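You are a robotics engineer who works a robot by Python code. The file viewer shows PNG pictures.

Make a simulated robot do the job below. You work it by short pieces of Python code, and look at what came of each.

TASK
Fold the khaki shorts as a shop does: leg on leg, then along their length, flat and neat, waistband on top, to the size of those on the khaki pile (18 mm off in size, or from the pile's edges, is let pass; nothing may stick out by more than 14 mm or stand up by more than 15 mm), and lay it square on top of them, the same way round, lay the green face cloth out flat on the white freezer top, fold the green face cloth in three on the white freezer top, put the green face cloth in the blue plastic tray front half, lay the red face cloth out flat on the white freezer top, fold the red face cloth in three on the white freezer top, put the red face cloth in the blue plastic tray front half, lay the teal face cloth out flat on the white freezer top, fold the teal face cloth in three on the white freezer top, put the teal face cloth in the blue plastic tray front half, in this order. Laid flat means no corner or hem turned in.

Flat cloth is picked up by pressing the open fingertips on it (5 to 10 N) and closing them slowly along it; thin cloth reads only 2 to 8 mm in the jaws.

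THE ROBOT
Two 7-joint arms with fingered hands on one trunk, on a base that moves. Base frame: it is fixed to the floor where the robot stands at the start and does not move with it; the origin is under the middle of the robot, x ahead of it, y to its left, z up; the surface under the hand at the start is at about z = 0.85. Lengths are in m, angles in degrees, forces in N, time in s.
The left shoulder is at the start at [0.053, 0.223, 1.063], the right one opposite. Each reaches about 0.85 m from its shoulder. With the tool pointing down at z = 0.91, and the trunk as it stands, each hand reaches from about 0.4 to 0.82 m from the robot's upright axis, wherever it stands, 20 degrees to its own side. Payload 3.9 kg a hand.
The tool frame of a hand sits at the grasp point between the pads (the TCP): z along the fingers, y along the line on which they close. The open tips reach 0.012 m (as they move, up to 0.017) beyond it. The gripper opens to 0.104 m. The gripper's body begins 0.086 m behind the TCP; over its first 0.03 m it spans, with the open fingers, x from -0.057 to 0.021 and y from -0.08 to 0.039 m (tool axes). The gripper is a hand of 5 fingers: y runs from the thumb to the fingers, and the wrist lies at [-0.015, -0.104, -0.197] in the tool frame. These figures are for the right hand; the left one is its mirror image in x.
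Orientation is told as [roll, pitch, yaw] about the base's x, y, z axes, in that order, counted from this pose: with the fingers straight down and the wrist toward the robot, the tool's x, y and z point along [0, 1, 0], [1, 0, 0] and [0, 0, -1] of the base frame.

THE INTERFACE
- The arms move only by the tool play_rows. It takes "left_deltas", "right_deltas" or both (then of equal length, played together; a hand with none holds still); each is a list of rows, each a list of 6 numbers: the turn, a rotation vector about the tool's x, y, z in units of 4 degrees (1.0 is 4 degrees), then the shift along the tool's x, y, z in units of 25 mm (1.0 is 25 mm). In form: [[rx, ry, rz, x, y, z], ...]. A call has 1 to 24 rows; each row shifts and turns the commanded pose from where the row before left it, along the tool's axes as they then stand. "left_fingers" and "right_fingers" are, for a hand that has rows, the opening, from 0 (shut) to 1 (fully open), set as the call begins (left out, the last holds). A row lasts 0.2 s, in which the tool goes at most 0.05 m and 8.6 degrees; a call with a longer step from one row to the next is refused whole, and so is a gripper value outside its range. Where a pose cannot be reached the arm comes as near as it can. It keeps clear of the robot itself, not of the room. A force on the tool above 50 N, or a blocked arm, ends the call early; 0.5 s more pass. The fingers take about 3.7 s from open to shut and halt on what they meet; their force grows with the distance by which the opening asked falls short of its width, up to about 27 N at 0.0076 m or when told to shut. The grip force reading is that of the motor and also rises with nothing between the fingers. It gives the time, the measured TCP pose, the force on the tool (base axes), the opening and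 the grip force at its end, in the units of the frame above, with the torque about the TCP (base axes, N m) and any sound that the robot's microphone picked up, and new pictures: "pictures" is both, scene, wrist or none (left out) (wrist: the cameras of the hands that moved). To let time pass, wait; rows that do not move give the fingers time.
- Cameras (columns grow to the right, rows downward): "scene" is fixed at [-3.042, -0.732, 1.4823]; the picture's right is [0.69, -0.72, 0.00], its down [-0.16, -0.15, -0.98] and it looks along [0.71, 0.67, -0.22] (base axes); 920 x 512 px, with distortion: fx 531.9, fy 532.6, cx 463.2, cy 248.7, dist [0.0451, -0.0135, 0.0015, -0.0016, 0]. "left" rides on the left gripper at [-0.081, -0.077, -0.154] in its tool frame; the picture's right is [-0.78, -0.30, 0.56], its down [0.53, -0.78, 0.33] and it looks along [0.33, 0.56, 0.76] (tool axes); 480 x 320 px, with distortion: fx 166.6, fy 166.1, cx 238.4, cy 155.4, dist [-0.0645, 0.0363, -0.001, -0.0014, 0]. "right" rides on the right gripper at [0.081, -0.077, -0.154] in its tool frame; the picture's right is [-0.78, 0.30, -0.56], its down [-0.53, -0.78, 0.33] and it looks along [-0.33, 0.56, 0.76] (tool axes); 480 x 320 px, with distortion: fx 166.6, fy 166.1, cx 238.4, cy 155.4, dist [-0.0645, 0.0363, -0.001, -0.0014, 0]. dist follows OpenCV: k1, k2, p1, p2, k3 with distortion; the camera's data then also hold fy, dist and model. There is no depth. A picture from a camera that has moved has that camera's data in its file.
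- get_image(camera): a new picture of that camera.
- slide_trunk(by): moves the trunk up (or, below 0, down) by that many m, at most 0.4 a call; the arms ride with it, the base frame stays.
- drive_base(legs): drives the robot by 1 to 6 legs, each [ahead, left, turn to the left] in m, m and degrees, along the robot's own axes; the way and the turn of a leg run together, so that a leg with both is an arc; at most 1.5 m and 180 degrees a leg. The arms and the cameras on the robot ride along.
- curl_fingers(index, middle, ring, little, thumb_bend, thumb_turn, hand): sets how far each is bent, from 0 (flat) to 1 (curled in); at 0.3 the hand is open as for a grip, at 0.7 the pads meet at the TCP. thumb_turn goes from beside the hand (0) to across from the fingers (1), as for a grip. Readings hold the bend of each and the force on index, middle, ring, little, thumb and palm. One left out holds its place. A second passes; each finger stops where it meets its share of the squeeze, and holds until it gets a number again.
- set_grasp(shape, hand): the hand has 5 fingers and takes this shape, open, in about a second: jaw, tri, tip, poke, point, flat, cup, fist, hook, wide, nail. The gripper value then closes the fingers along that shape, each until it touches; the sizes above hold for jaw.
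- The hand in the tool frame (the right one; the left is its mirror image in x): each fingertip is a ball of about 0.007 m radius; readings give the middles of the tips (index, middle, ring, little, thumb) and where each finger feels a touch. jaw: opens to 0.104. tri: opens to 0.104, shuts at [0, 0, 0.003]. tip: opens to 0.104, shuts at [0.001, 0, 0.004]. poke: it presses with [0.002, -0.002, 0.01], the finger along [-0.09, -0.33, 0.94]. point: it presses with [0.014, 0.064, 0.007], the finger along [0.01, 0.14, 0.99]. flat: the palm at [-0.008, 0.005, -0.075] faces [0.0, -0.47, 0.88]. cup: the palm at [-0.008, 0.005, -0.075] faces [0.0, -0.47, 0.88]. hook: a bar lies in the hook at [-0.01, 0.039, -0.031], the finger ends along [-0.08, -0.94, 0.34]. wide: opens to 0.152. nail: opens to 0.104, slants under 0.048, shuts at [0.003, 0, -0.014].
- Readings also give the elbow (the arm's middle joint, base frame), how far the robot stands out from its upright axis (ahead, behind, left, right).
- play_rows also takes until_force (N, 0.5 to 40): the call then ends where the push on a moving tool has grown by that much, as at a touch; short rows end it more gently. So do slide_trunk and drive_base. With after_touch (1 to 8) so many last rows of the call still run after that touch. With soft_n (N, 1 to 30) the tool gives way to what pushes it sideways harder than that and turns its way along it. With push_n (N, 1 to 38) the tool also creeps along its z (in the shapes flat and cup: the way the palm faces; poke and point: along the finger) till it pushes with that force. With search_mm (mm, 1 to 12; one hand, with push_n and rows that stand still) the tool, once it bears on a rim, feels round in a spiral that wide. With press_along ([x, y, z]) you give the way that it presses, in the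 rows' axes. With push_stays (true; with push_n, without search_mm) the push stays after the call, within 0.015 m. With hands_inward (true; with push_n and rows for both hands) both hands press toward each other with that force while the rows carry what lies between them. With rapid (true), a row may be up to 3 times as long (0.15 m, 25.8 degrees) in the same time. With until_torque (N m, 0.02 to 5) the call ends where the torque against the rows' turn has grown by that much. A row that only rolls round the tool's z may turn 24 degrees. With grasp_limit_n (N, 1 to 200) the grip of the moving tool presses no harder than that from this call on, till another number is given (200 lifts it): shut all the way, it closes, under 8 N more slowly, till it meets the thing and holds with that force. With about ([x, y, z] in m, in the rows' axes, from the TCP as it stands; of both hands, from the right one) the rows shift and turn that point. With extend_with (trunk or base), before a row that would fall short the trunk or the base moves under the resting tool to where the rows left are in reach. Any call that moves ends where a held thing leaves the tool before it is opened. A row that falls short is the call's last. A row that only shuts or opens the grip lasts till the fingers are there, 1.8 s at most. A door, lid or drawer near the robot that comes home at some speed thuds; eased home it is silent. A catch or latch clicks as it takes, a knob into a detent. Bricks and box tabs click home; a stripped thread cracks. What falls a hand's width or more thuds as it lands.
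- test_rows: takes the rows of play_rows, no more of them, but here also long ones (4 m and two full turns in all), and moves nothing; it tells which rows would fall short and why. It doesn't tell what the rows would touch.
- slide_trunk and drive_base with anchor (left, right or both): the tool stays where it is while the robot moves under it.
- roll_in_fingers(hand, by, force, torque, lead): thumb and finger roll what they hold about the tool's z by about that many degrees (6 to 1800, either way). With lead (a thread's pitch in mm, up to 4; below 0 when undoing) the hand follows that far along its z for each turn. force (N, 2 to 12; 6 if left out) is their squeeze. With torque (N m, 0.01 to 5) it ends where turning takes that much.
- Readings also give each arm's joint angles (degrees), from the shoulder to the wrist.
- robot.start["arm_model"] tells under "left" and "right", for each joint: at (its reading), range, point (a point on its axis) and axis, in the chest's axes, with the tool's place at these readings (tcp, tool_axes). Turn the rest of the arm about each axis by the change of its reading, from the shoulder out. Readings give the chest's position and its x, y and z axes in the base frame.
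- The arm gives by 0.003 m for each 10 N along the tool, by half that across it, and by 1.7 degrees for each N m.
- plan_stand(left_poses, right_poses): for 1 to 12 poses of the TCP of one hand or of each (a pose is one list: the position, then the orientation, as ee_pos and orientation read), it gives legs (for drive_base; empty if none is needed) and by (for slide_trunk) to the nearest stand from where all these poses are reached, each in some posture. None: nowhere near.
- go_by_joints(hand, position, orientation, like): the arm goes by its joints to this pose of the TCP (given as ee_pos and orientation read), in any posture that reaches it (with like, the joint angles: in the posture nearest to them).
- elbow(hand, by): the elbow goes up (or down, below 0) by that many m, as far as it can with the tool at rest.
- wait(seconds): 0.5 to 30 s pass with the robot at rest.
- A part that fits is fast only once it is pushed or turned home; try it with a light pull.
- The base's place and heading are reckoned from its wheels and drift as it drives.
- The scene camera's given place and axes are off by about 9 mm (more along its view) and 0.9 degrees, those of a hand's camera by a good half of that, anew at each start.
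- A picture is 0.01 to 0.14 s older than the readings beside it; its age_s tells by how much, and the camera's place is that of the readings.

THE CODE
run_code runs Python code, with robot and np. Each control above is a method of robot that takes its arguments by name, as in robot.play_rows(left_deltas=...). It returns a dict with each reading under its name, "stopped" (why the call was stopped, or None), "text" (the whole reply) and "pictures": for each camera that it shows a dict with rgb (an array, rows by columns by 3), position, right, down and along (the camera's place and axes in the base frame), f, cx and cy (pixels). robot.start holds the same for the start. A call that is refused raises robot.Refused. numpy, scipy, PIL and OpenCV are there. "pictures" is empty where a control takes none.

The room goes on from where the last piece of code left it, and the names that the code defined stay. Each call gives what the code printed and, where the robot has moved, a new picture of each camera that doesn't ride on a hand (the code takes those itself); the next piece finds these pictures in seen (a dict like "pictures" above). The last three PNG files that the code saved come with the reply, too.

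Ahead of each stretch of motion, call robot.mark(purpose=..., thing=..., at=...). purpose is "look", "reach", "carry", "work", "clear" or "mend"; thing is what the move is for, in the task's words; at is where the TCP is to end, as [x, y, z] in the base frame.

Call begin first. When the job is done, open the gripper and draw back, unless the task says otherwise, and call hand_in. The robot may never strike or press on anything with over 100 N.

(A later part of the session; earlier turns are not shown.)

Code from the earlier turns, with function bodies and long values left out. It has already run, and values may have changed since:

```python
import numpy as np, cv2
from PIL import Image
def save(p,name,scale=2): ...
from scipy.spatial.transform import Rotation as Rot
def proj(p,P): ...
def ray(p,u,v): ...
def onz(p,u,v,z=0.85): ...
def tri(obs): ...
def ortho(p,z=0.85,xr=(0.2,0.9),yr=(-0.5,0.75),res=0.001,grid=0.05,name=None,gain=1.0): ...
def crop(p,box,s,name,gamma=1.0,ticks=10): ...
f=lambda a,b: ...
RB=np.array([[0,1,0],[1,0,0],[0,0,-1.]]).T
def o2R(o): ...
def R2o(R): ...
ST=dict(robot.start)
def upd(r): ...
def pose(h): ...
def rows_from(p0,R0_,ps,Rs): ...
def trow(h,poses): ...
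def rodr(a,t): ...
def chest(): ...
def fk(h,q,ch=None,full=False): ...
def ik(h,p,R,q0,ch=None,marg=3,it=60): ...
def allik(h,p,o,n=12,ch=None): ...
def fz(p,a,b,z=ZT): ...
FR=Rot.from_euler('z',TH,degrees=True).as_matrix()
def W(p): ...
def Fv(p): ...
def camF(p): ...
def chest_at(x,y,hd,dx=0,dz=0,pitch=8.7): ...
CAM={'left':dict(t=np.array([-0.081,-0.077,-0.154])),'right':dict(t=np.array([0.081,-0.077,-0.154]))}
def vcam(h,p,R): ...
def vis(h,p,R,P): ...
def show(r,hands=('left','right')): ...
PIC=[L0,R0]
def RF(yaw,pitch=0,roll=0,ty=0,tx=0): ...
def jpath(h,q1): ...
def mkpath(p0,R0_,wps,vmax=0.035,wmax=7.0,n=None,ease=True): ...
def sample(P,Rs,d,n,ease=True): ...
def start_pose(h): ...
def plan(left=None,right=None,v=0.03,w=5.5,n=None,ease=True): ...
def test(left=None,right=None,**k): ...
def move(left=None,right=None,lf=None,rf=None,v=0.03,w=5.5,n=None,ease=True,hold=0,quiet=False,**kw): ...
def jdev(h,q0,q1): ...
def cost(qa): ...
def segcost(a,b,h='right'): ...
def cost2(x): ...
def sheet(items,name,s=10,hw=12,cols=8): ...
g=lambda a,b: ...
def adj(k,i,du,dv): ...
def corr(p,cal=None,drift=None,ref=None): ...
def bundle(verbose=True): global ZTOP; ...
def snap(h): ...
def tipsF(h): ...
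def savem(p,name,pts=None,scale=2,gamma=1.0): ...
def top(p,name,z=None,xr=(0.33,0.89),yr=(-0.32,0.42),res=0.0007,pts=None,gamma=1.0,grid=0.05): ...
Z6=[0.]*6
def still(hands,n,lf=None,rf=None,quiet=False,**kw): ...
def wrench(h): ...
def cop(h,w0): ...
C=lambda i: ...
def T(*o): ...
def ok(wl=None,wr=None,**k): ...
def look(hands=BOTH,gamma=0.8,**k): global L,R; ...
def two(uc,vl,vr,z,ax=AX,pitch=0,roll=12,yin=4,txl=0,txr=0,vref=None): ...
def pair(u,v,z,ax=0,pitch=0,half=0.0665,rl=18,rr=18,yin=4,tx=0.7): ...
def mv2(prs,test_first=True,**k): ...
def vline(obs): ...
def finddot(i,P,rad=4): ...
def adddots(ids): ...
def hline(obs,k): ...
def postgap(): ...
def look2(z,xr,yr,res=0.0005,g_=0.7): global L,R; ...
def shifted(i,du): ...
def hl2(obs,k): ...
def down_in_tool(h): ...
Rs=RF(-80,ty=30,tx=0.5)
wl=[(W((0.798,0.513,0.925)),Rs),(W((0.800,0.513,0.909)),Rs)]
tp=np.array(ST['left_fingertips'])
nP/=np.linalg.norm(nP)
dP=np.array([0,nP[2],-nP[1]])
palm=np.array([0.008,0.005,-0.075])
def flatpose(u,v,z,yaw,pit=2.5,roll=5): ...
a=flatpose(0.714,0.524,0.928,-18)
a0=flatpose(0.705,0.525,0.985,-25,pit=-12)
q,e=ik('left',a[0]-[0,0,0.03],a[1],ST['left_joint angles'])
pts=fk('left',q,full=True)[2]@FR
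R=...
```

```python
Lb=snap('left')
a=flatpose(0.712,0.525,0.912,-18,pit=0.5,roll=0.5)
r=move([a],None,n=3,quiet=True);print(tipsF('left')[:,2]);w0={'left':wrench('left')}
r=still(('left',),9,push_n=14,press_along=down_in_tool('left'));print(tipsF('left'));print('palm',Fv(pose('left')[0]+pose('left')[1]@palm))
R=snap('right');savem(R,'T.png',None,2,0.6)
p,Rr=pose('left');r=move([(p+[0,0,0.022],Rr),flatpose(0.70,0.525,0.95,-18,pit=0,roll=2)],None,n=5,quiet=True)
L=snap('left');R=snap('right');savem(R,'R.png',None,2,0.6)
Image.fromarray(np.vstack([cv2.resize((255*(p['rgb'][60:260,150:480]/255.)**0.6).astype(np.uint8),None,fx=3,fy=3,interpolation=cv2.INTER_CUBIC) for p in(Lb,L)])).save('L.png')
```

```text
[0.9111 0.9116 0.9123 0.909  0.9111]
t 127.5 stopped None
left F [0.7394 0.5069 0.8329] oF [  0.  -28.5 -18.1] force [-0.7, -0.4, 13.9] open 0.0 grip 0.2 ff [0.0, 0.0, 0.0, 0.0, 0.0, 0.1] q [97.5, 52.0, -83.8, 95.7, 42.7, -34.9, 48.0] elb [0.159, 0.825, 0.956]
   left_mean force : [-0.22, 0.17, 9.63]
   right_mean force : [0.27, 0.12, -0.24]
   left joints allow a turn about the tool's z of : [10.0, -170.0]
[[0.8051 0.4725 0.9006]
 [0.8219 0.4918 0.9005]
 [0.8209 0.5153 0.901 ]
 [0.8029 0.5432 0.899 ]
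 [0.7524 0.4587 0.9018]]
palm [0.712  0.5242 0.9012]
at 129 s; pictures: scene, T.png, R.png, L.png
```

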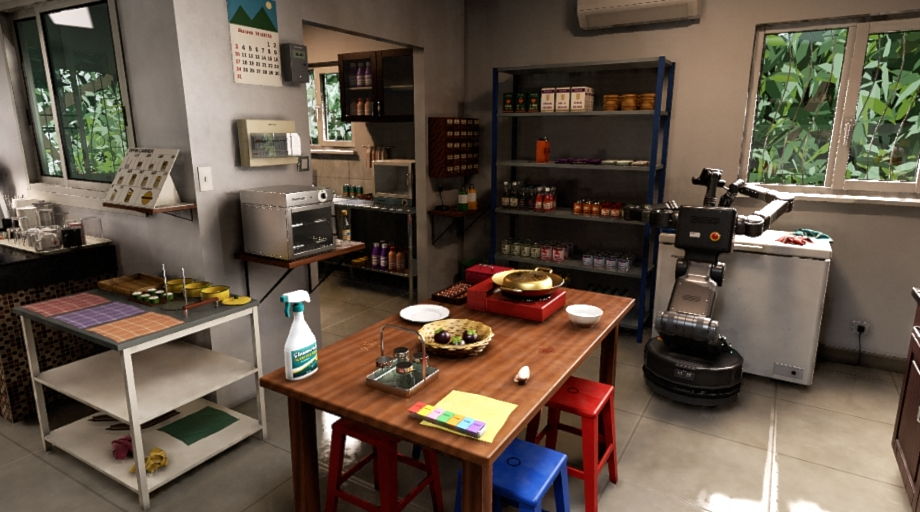

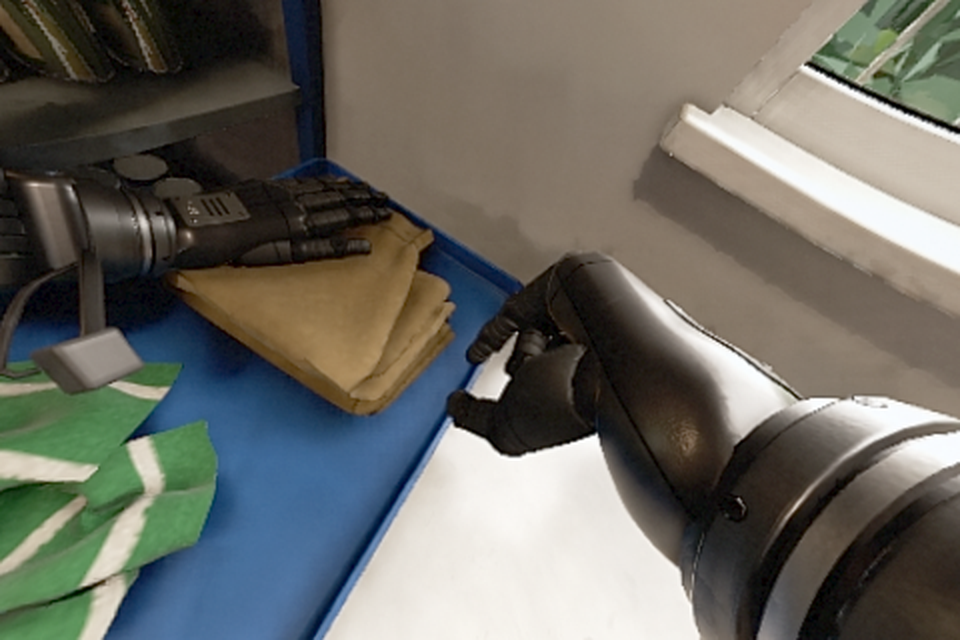

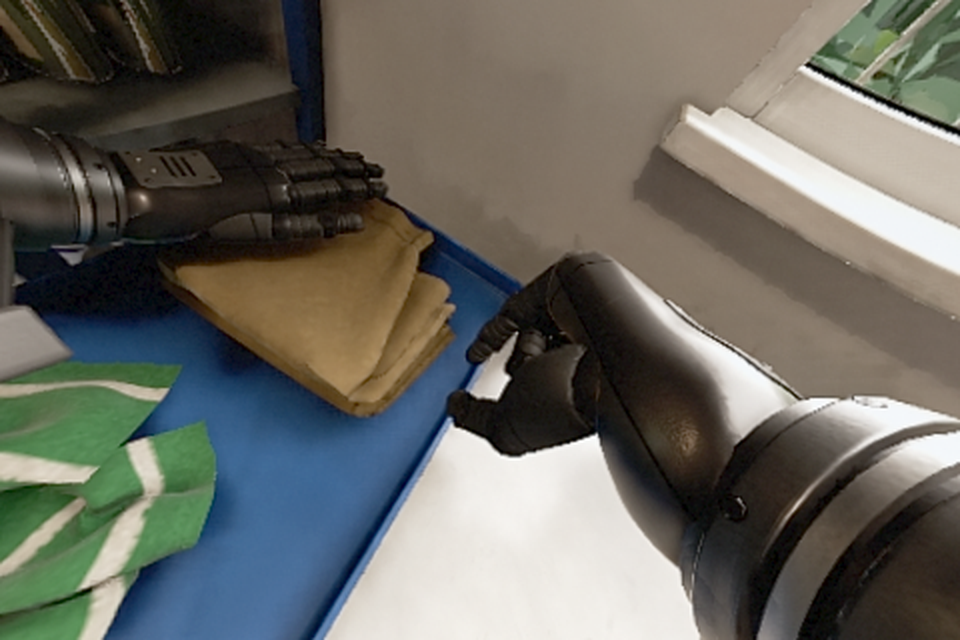

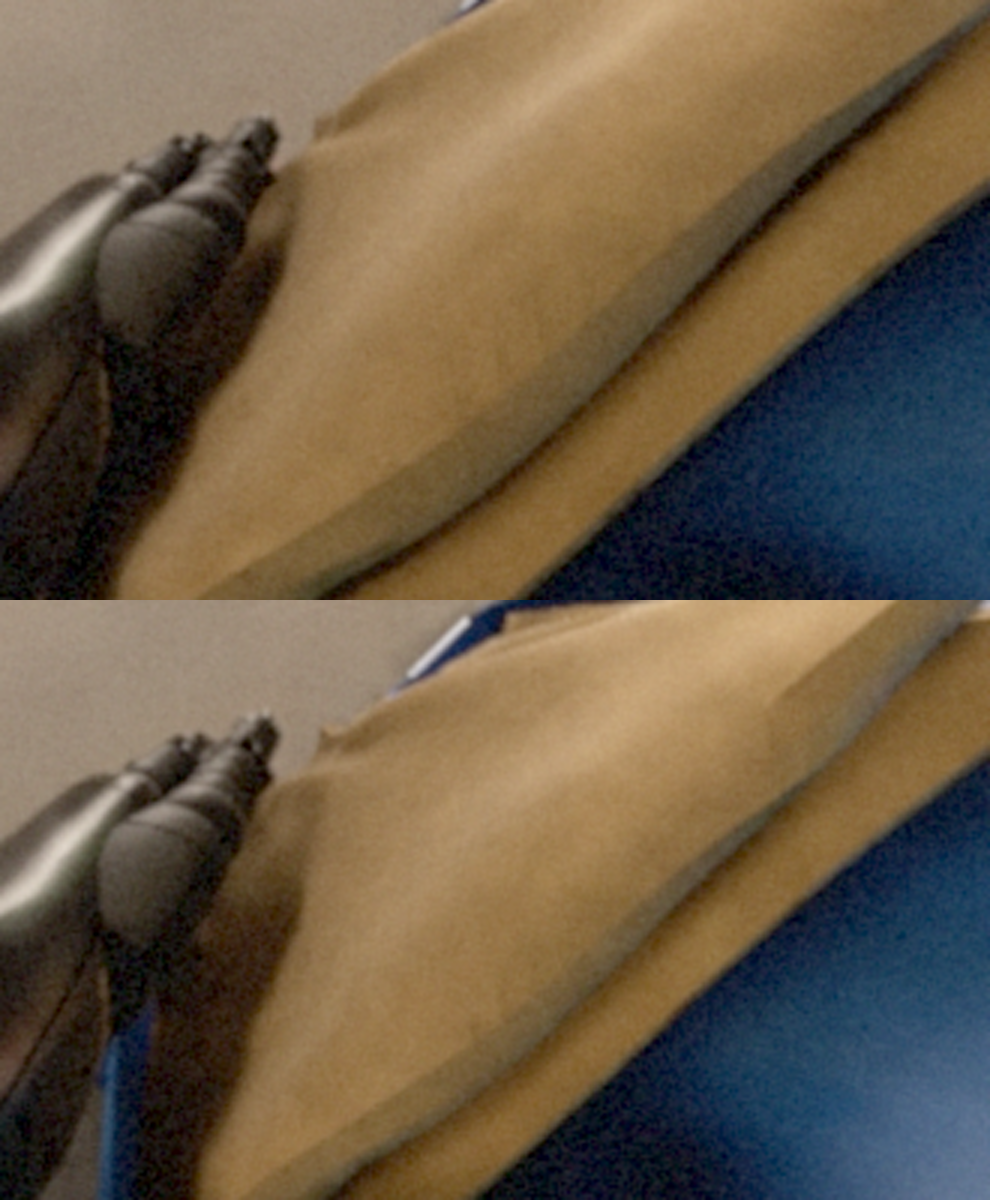

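```python
robot.mark(purpose='reach',thing='green face cloth',at=list(W((0.56,0.55,0.99))))
wl=[(W((0.68,0.53,0.95)),RF(-18,pitch=-18)),(W((0.57,0.565,0.995)),RF(-20,pitch=0,roll=-8))]
wr=[(W((0.62,0.31,0.985)),RF(22,pitch=0,roll=15)),(W((0.56,0.32,0.99)),RF(35,roll=8))]
if ok(wl,wr):
    r=move(wl,wr);postgap()
    r=upd(robot.set_grasp(shape='tip',hand='left'))
    L=snap('left');R=snap('right');savem(L,'L.png',None,2,0.7);savem(R,'R.png',None,2,0.7);print(L['id'],R['id'])
    Image.fromarray(np.hstack([top(p,None,z=0.865,xr=(0.37,0.87),yr=(0.29,0.62),res=0.0005,gamma=0.7,grid=0.02) for p in(L,R)])).save('T.png')
```

```text
t 131.5 stopped None
left F [0.57   0.5634 0.9954] oF [ -8.2   0.  -20.1] force [0.4, 0.1, -0.1] open 0.0 grip 0.0 ff [0.1, 0.0, 0.0, 0.0, 0.1, 0.0] q [124.8, 61.9, -77.1, 100.0, 98.3, -80.5, 24.3] elb [0.097, 0.846, 1.045]
right F [0.56   0.32   0.9902] oF [ 8.4 -0.1 34.9] force [0.0, 0.2, 0.0] open 0.0141 grip 0.1 ff [0.0, 0.0, 0.0, 0.0, 0.1, 0.0] q [127.8, 26.9, -82.8, 96.1, -85.1, 70.7, -137.7] elb [0.398, 0.035, 1.102]
   left joints allow a turn about the tool's z of : [100.0, -140.0]
   right joints allow a turn about the tool's z of : [120.0, -20.0]
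post gap 0.11676135041093691 [0.28 0.8  1.05] [0.49 0.64 1.19]
60 61
at 132 s; pictures: scene, L.png, R.png, T.png
```

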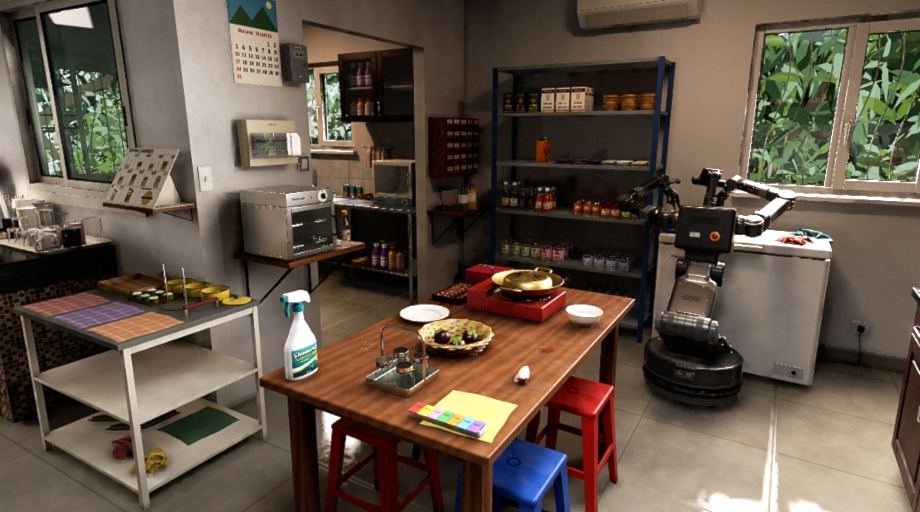

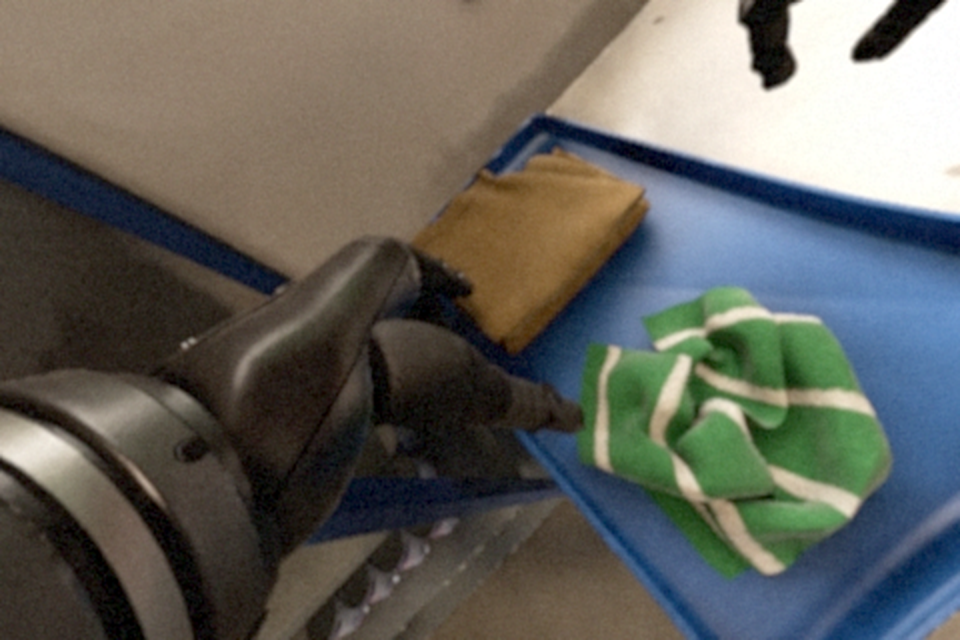

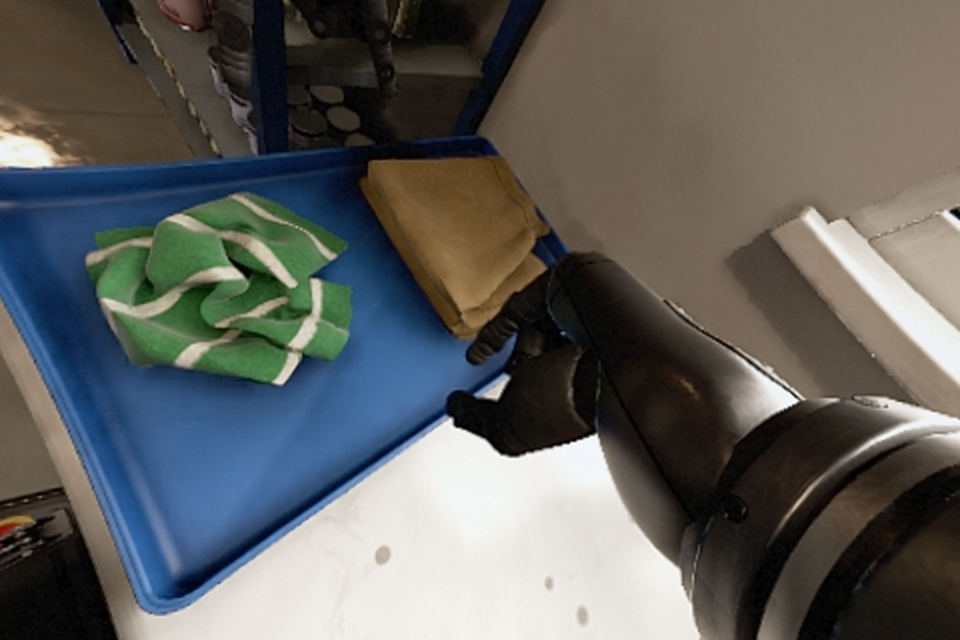

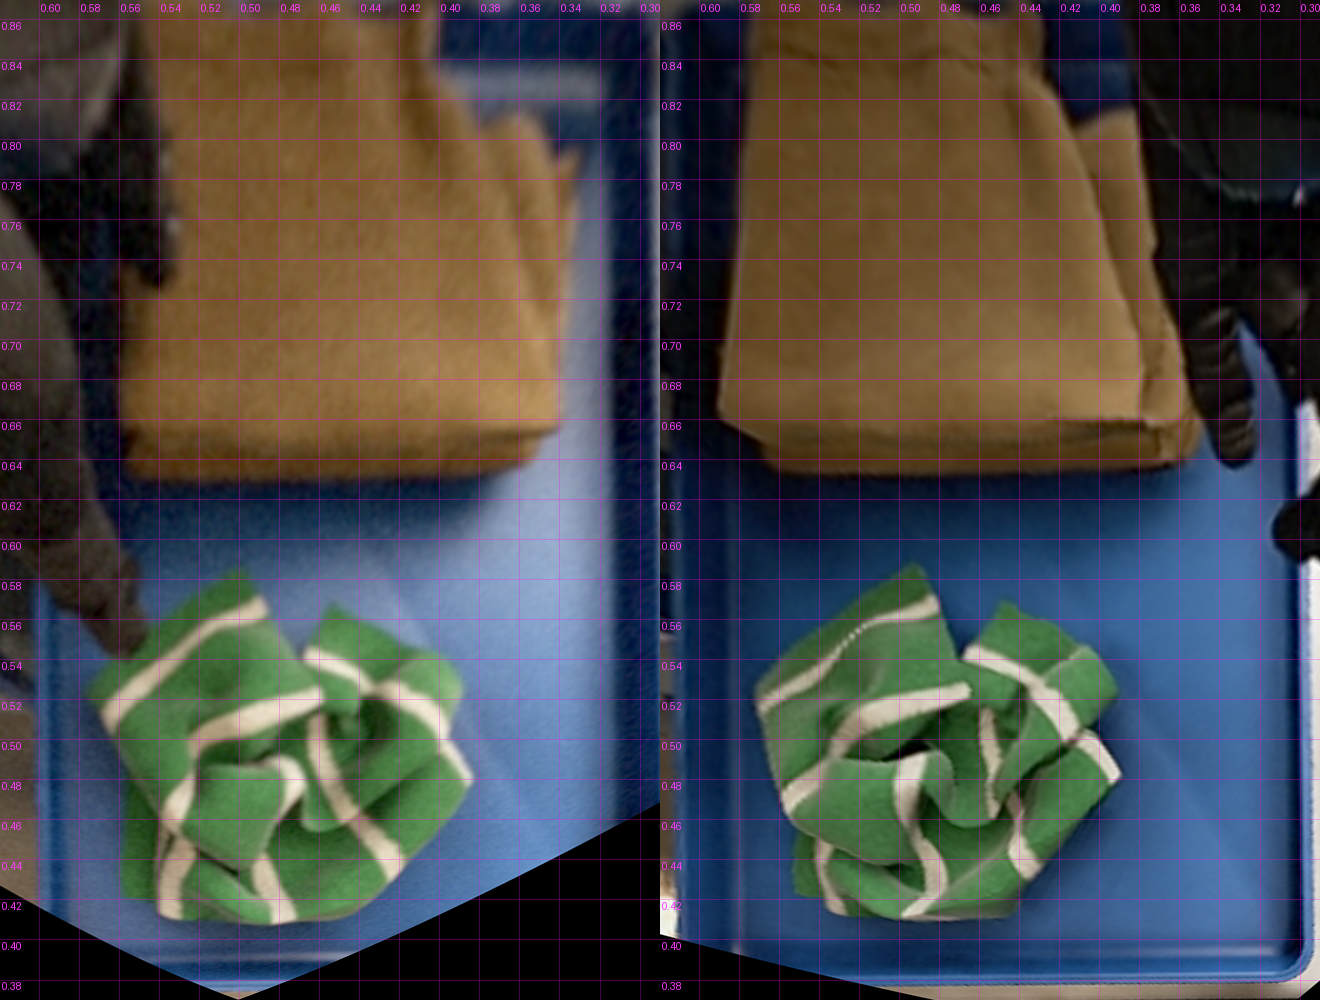

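```python
crop(PIC[61],(38,90,182,198),8,'R.png',0.75);crop(PIC[60],(284,138,452,294),6,'L.png',0.75)
Image.fromarray(np.hstack([top(PIC[i],None,z=0.897,xr=(0.60,0.86),yr=(0.32,0.60),res=0.0005,gamma=0.6,grid=0.02) for i in(60,61)])).save('T.png')
```

```text
at 132 s; pictures: R.png, L.png, T.png
```

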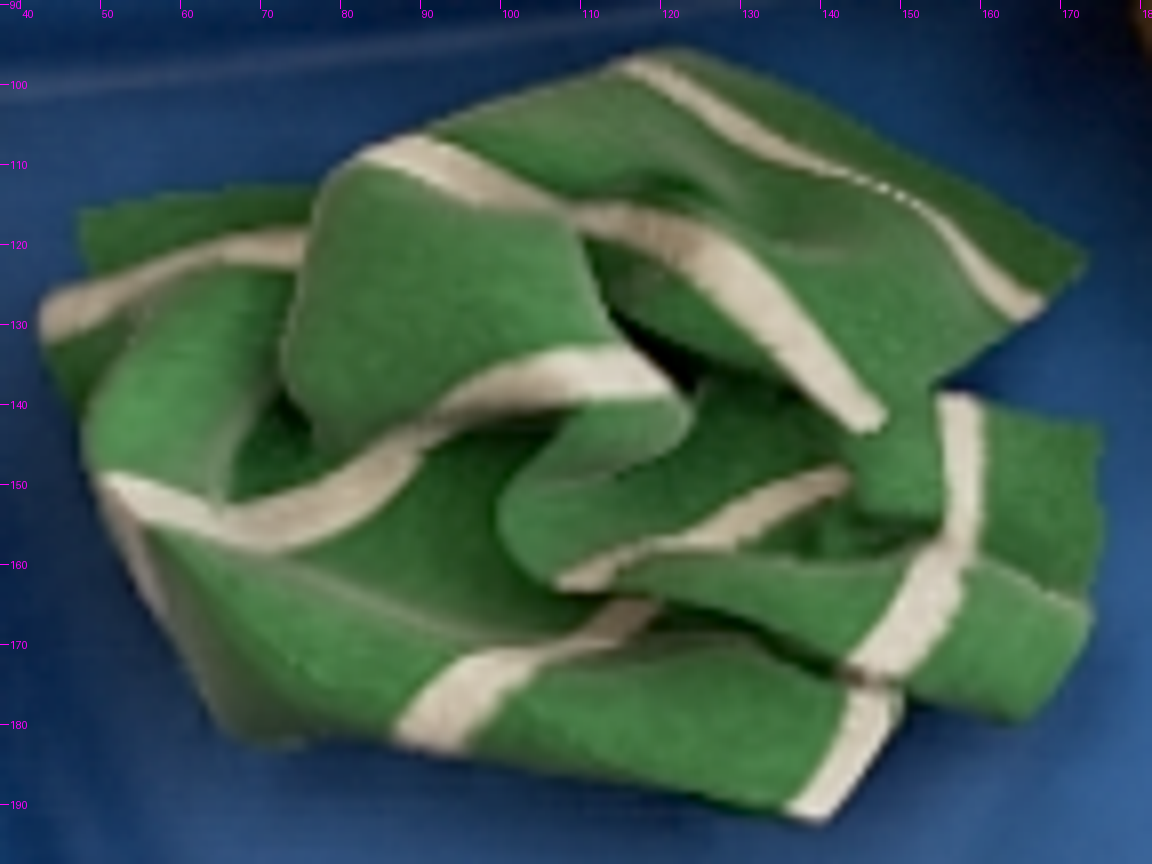

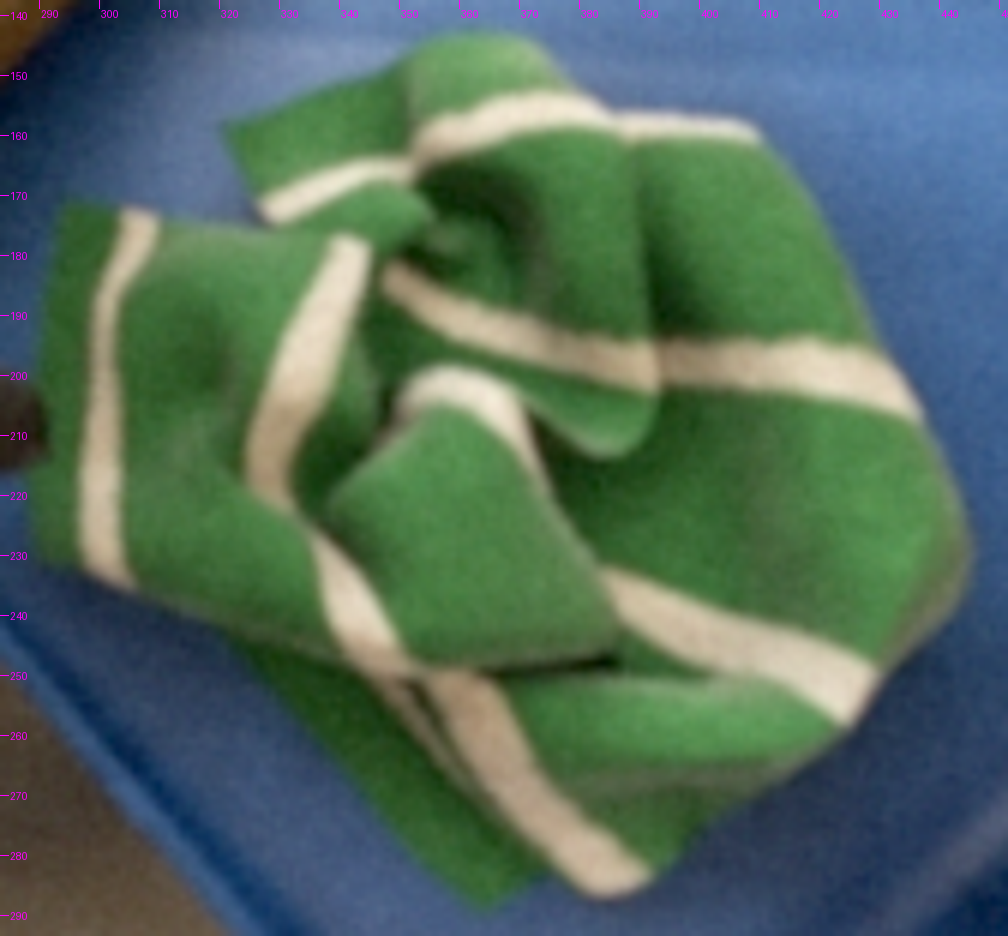

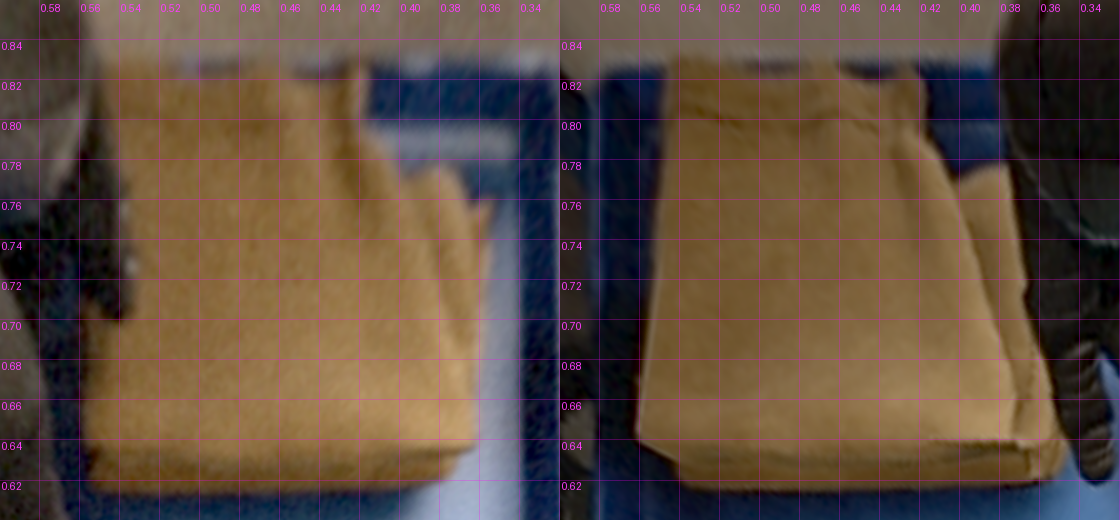

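```python
Rs=RF(0,roll=10,tx=0.5)
wr=[(W((0.68,0.355,0.95)),RF(12,roll=10)),(W((0.723,0.369,0.925)),Rs),(W((0.724,0.370,0.905)),Rs)]
robot.mark(purpose='work',thing='khaki shorts',at=list(W((0.724,0.364,0.895))))
if ok(None,wr):
    r=move(None,wr,rf=0.28,quiet=True,hold=1);w0={'right':wrench('right')}
    r=still(('right',),9,push_n=5,press_along=down_in_tool('right'));cop('right',w0['right']);print(tipsF('right')[[0,4]])
    R=snap('right');savem(R,'R.png',None,2,0.6)
```

```text
t 137.4 stopped None
right F [0.724  0.3692 0.8964] oF [10.2  0.4 -0. ] force [0.1, 1.2, 3.2] open 0.0189 grip 2.0 ff [0.1, 0.0, 0.0, 0.0, 0.0, 0.0] q [120.6, 4.1, -96.4, 60.9, -101.4, 65.9, -114.8] elb [0.409, 0.168, 1.07]
   left_mean force : [0.43, 0.23, -0.11]
   right_mean force : [-0.34, 0.64, 2.41]
   right joints allow a turn about the tool's z of : [40.0, -40.0]
right F tool [ 1.3  0.2 -3.3] T [0.079 0.017 0.004] centre of pressure x,y mm [  5.1 -23.6]
[[0.7343 0.3707 0.8951]
 [0.7142 0.3701 0.8963]]
at 137 s; pictures: scene, R.png
```

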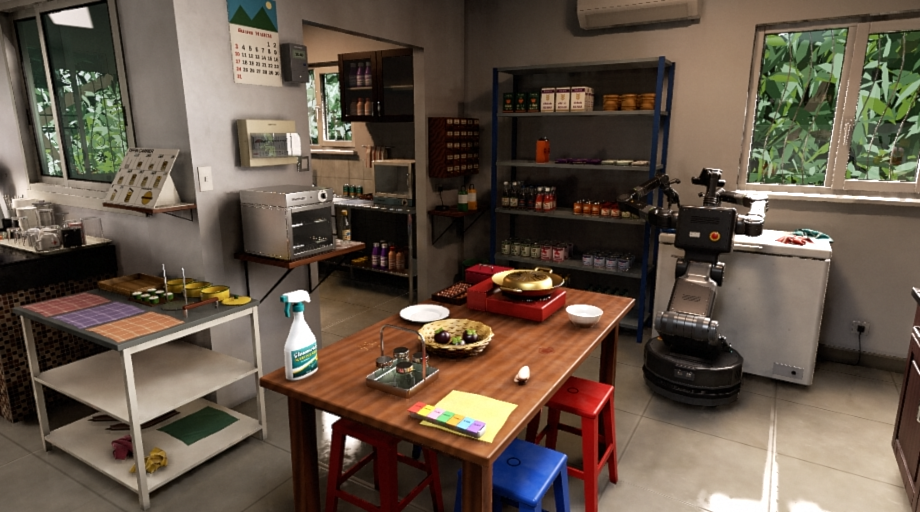

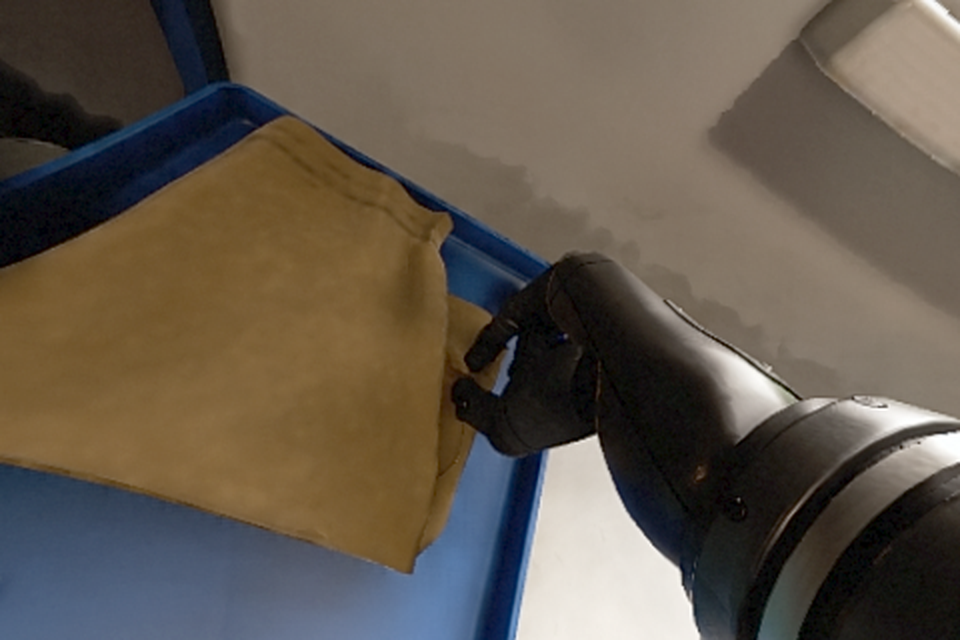

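```python
d=pose('right')[1].T@W((0,-0.007,0))/0.025/3
r=show(robot.play_rows(right_deltas=[[0,0,0]+[float(x) for x in d]]*3+[Z6],push_n=3,press_along=down_in_tool('right')),('right',));print(tipsF('right')[[0,4]])
p,Rr=pose('right');robot.mark(purpose='reach',thing='green face cloth',at=list(W((0.56,0.445,0.87))))
r=move(None,[(p+[0,0,0.025],Rr),(W((0.67,0.335,0.975)),RF(12,roll=14))],n=8)
look2(0.893,(0.58,0.88),(0.30,0.60),g_=0.6)
```

```text
t 138.7 stopped None
right F [0.7243 0.3626 0.8978] oF [10.3  0.4  0. ] force [-0.3, 2.0, 3.1] open 0.0141 grip 0.8 ff [0.1, 0.1, 0.0, 0.1, 0.0, 0.1] q [120.7, 5.2, -96.4, 61.9, -101.3, 65.9, -114.9] elb [0.41, 0.162, 1.07]
   right joints allow a turn about the tool's z of : [50.0, -40.0]
[[0.7367 0.3648 0.8939]
 [0.7127 0.3646 0.8954]]
t 140.8 stopped None
right F [0.67   0.3348 0.9737] oF [13.6  0.3 11.8] force [-0.1, 0.2, -0.5] open 0.0304 grip 0.0 ff [0.0, 0.1, 0.0, 0.0, 0.0, 0.0] q [125.7, 16.8, -88.6, 75.5, -93.4, 68.7, -124.5] elb [0.407, 0.094, 1.097]
   right joints allow a turn about the tool's z of : [80.0, -30.0]
pics 63 64
at 141 s; pictures: scene, L.png, R.png, T.png
```

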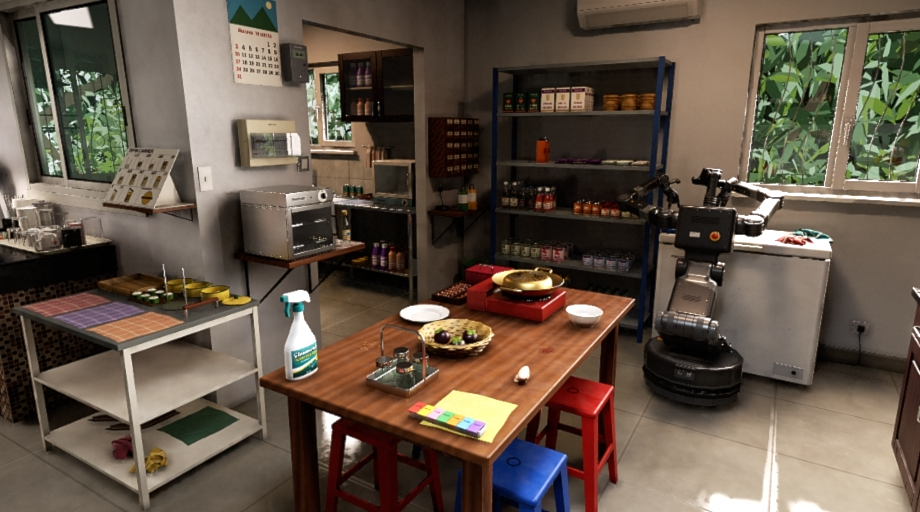

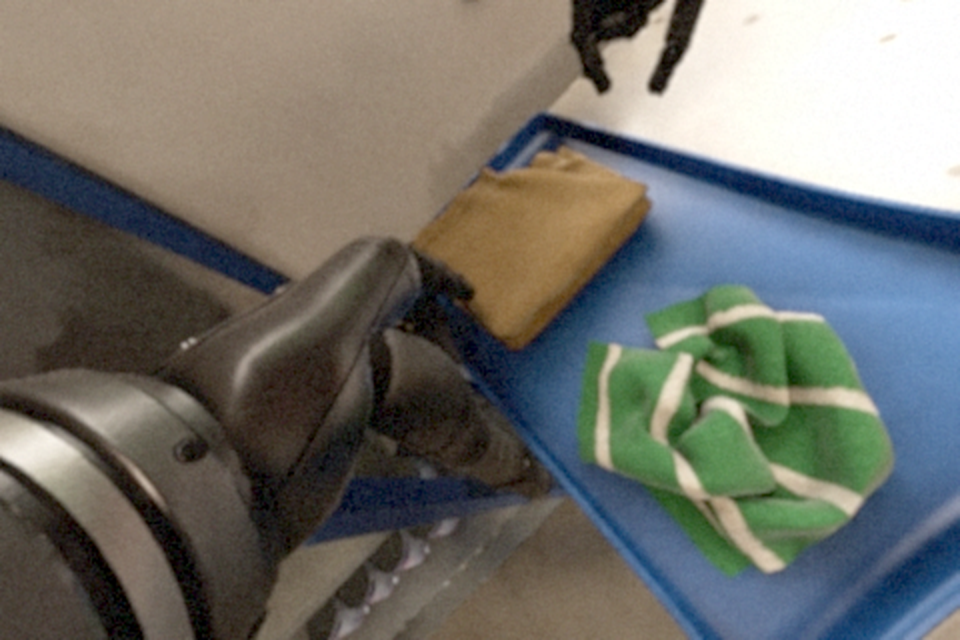

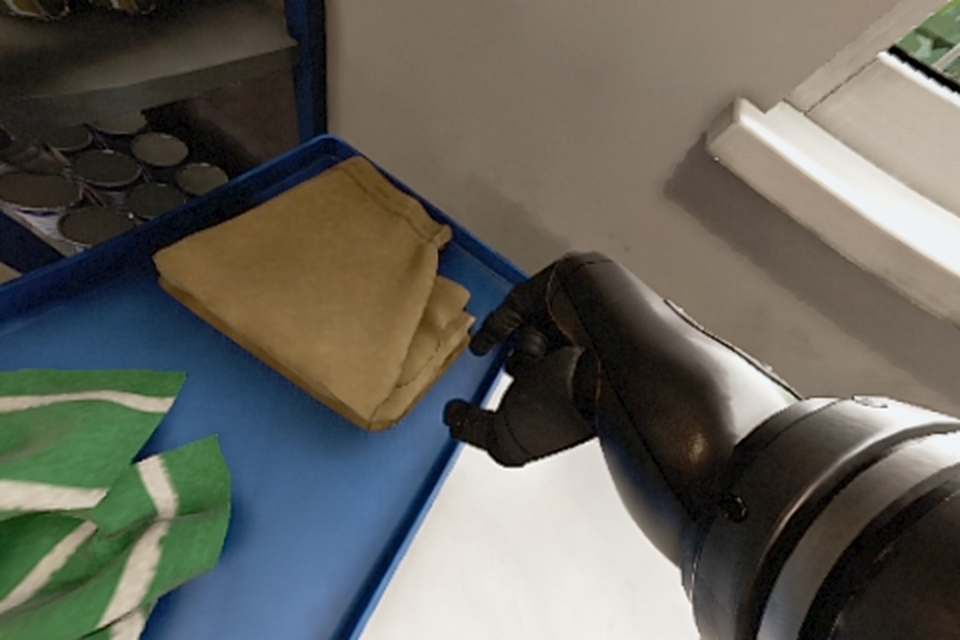

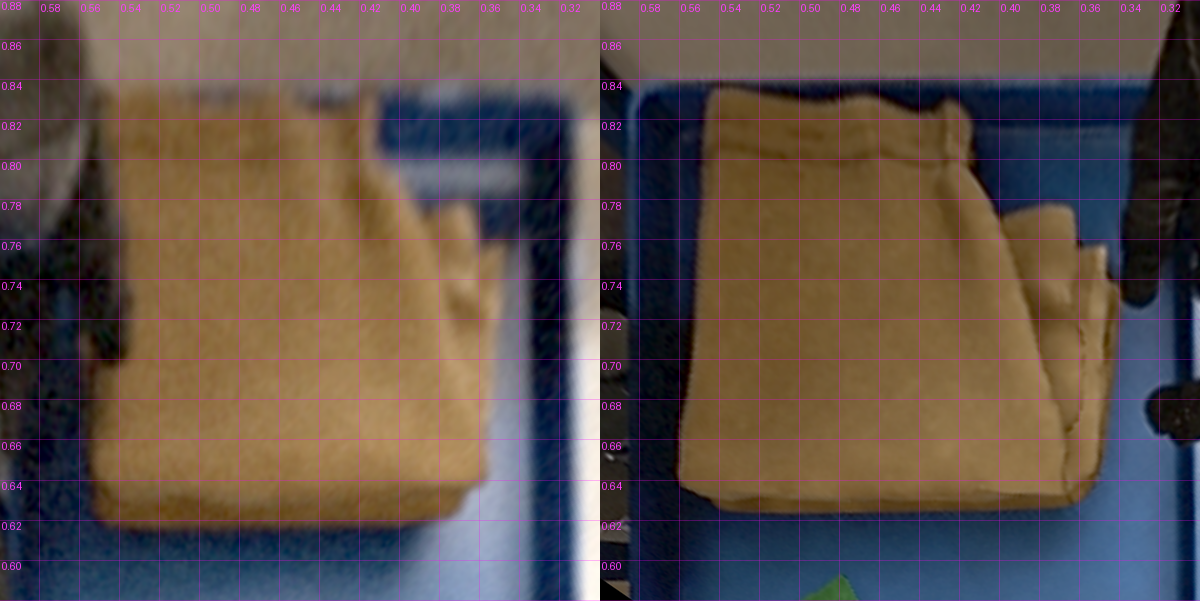

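```python
print('C1');c1=T((61,173.3,121.5),(60,294.5,171),(64,93,186.5))
print('C2');c2=T((61,175,142.7),(60,320,158),(64,108.5,217.5))
print('C3');T((61,47.3,115.7),(60,364,289))
print('stripe1 end');s1=T((61,166,127.7),(60,306.5,172.7),(64,85.5,202.5))
print('stripe5 end');s5=T((61,157,138.7),(60,328,173),(64,74,229))
print('stripe2 end');s2=T((61,147,142),(60,342,177))
print('stripe5 kink');T((61,158,158),(60,351.5,165))
print('C2 end edge kink');T((61,173.5,165),(60,350,149))
```

```text
C1
[0.5919 0.4978 0.8535] [(0.0, 0.8), (-0.6, -0.4), (-1.2, -0.1)]
C2
[0.573  0.4502 0.8547] [(0.5, 1.3), (0.1, -0.3), (-2.0, -1.2)]
C3
[0.4216 0.558  0.8589] [(-1.2, 0.0), (-0.9, -1.1)]
stripe1 end
[0.5719 0.4867 0.8557] [(0.5, 1.0), (-0.1, -0.1), (-1.8, -0.7)]
stripe5 end
[0.5443 0.4664 0.8628] [(0.3, 1.1), (-0.3, -0.3), (-2.1, -0.5)]
stripe2 end
[0.5233 0.4621 0.8755] [(-0.5, 0.2), (-0.5, -0.4)]
stripe5 kink
[0.5286 0.4333 0.8617] [(-1.1, 0.4), (-1.1, -0.8)]
C2 end edge kink
[0.547  0.4108 0.8604] [(-0.9, 0.4), (-0.8, -0.7)]
at 141 s; pictures: none, as the robot has not moved
```

```python
SPH=[((0.081,-0.083,-0.163),0.036),((0.04,-0.08,-0.16),0.015),((-0.015,-0.104,-0.197),0.05),((-0.015,-0.06,-0.14),0.042),((-0.015,-0.02,-0.10),0.04),((-0.015,0.015,-0.075),0.036),((0,-0.035,-0.055),0.022),((0,0.03,-0.035),0.015),((0,0,0),0.02)]
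SPC=np.array([s[0] for s in SPH]);SPR=np.array([s[1] for s in SPH])
def handpts(h,p,R): return p+(SPC*([-1,1,1] if h=='left' else 1))@R.T
def gap(wl=None,wr=None,n=16):
    G={h:mkpath(*pose(h),x if x is not None else [pose(h)]) for h,x in(('left',wl),('right',wr))}
    if wl is not None and wr is not None and len(wl)==len(wr):
        d=np.maximum(G['left'][2],G['right'][2]);G={h:(g_[0],g_[1],d) for h,g_ in G.items()}
    S={h:sample(*g_,n) for h,g_ in G.items()}
    return round(min((np.linalg.norm(handpts('left',S['left'][0][i],S['left'][1][i])[:,None]-handpts('right',S['right'][0][i],S['right'][1][i])[None],axis=2)-SPR[:,None]-SPR[None]).min() for i in range(n)),3)
def go(wl=None,wr=None,ming=0.005,**k):
    g_=gap(wl,wr)
    if g_<ming: print('NOT MOVED: hands gap',g_);return None
    if not ok(wl,wr): print('NOT MOVED');return None
    r=move(wl,wr,**k)
    if r['stopped']:print('STOPPED',r['stopped'])
    return r
e1=np.array([-0.56,-0.83,0]);e2=np.array([-0.875,0.485,0])
P=c2+0.0235*e1+0.013*e2;print(P)
Rs=RF(47,roll=3,tx=0)
wr=[(W((0.59,0.39,0.945)),RF(35,roll=8)),(W((P[0],P[1],0.895)),Rs),(W((P[0],P[1],0.878)),Rs)]
robot.mark(purpose='reach',thing='green face cloth',at=list(W((P[0],P[1],0.866))))
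r=go(None,wr,rf=0.2,hold=1)
if r:
    w0={'right':wrench('right')};look(xr=(0.38,0.64),yr=(0.33,0.60),res=0.0004,z=0.857,grid=0.02,gamma=0.7,pts=tipsF('right')[[0,4]])
```

```text
[0.5485 0.437  0.8547]
t 142.8 stopped None
right F [0.5484 0.4366 0.8771] oF [ 2.8 -0.2 47.1] force [0.2, 0.1, 0.0] open 0.0211 grip 0.0 ff [0.0, 0.1, 0.1, 0.0, 0.0, 0.0] q [119.6, 9.9, -90.8, 92.5, -97.7, 60.0, -137.5] elb [0.415, 0.136, 1.065]
   right joints allow a turn about the tool's z of : [90.0, -20.0]
pics [65, 66]
at 143 s; pictures: scene, L.png, R.png, T.png
```

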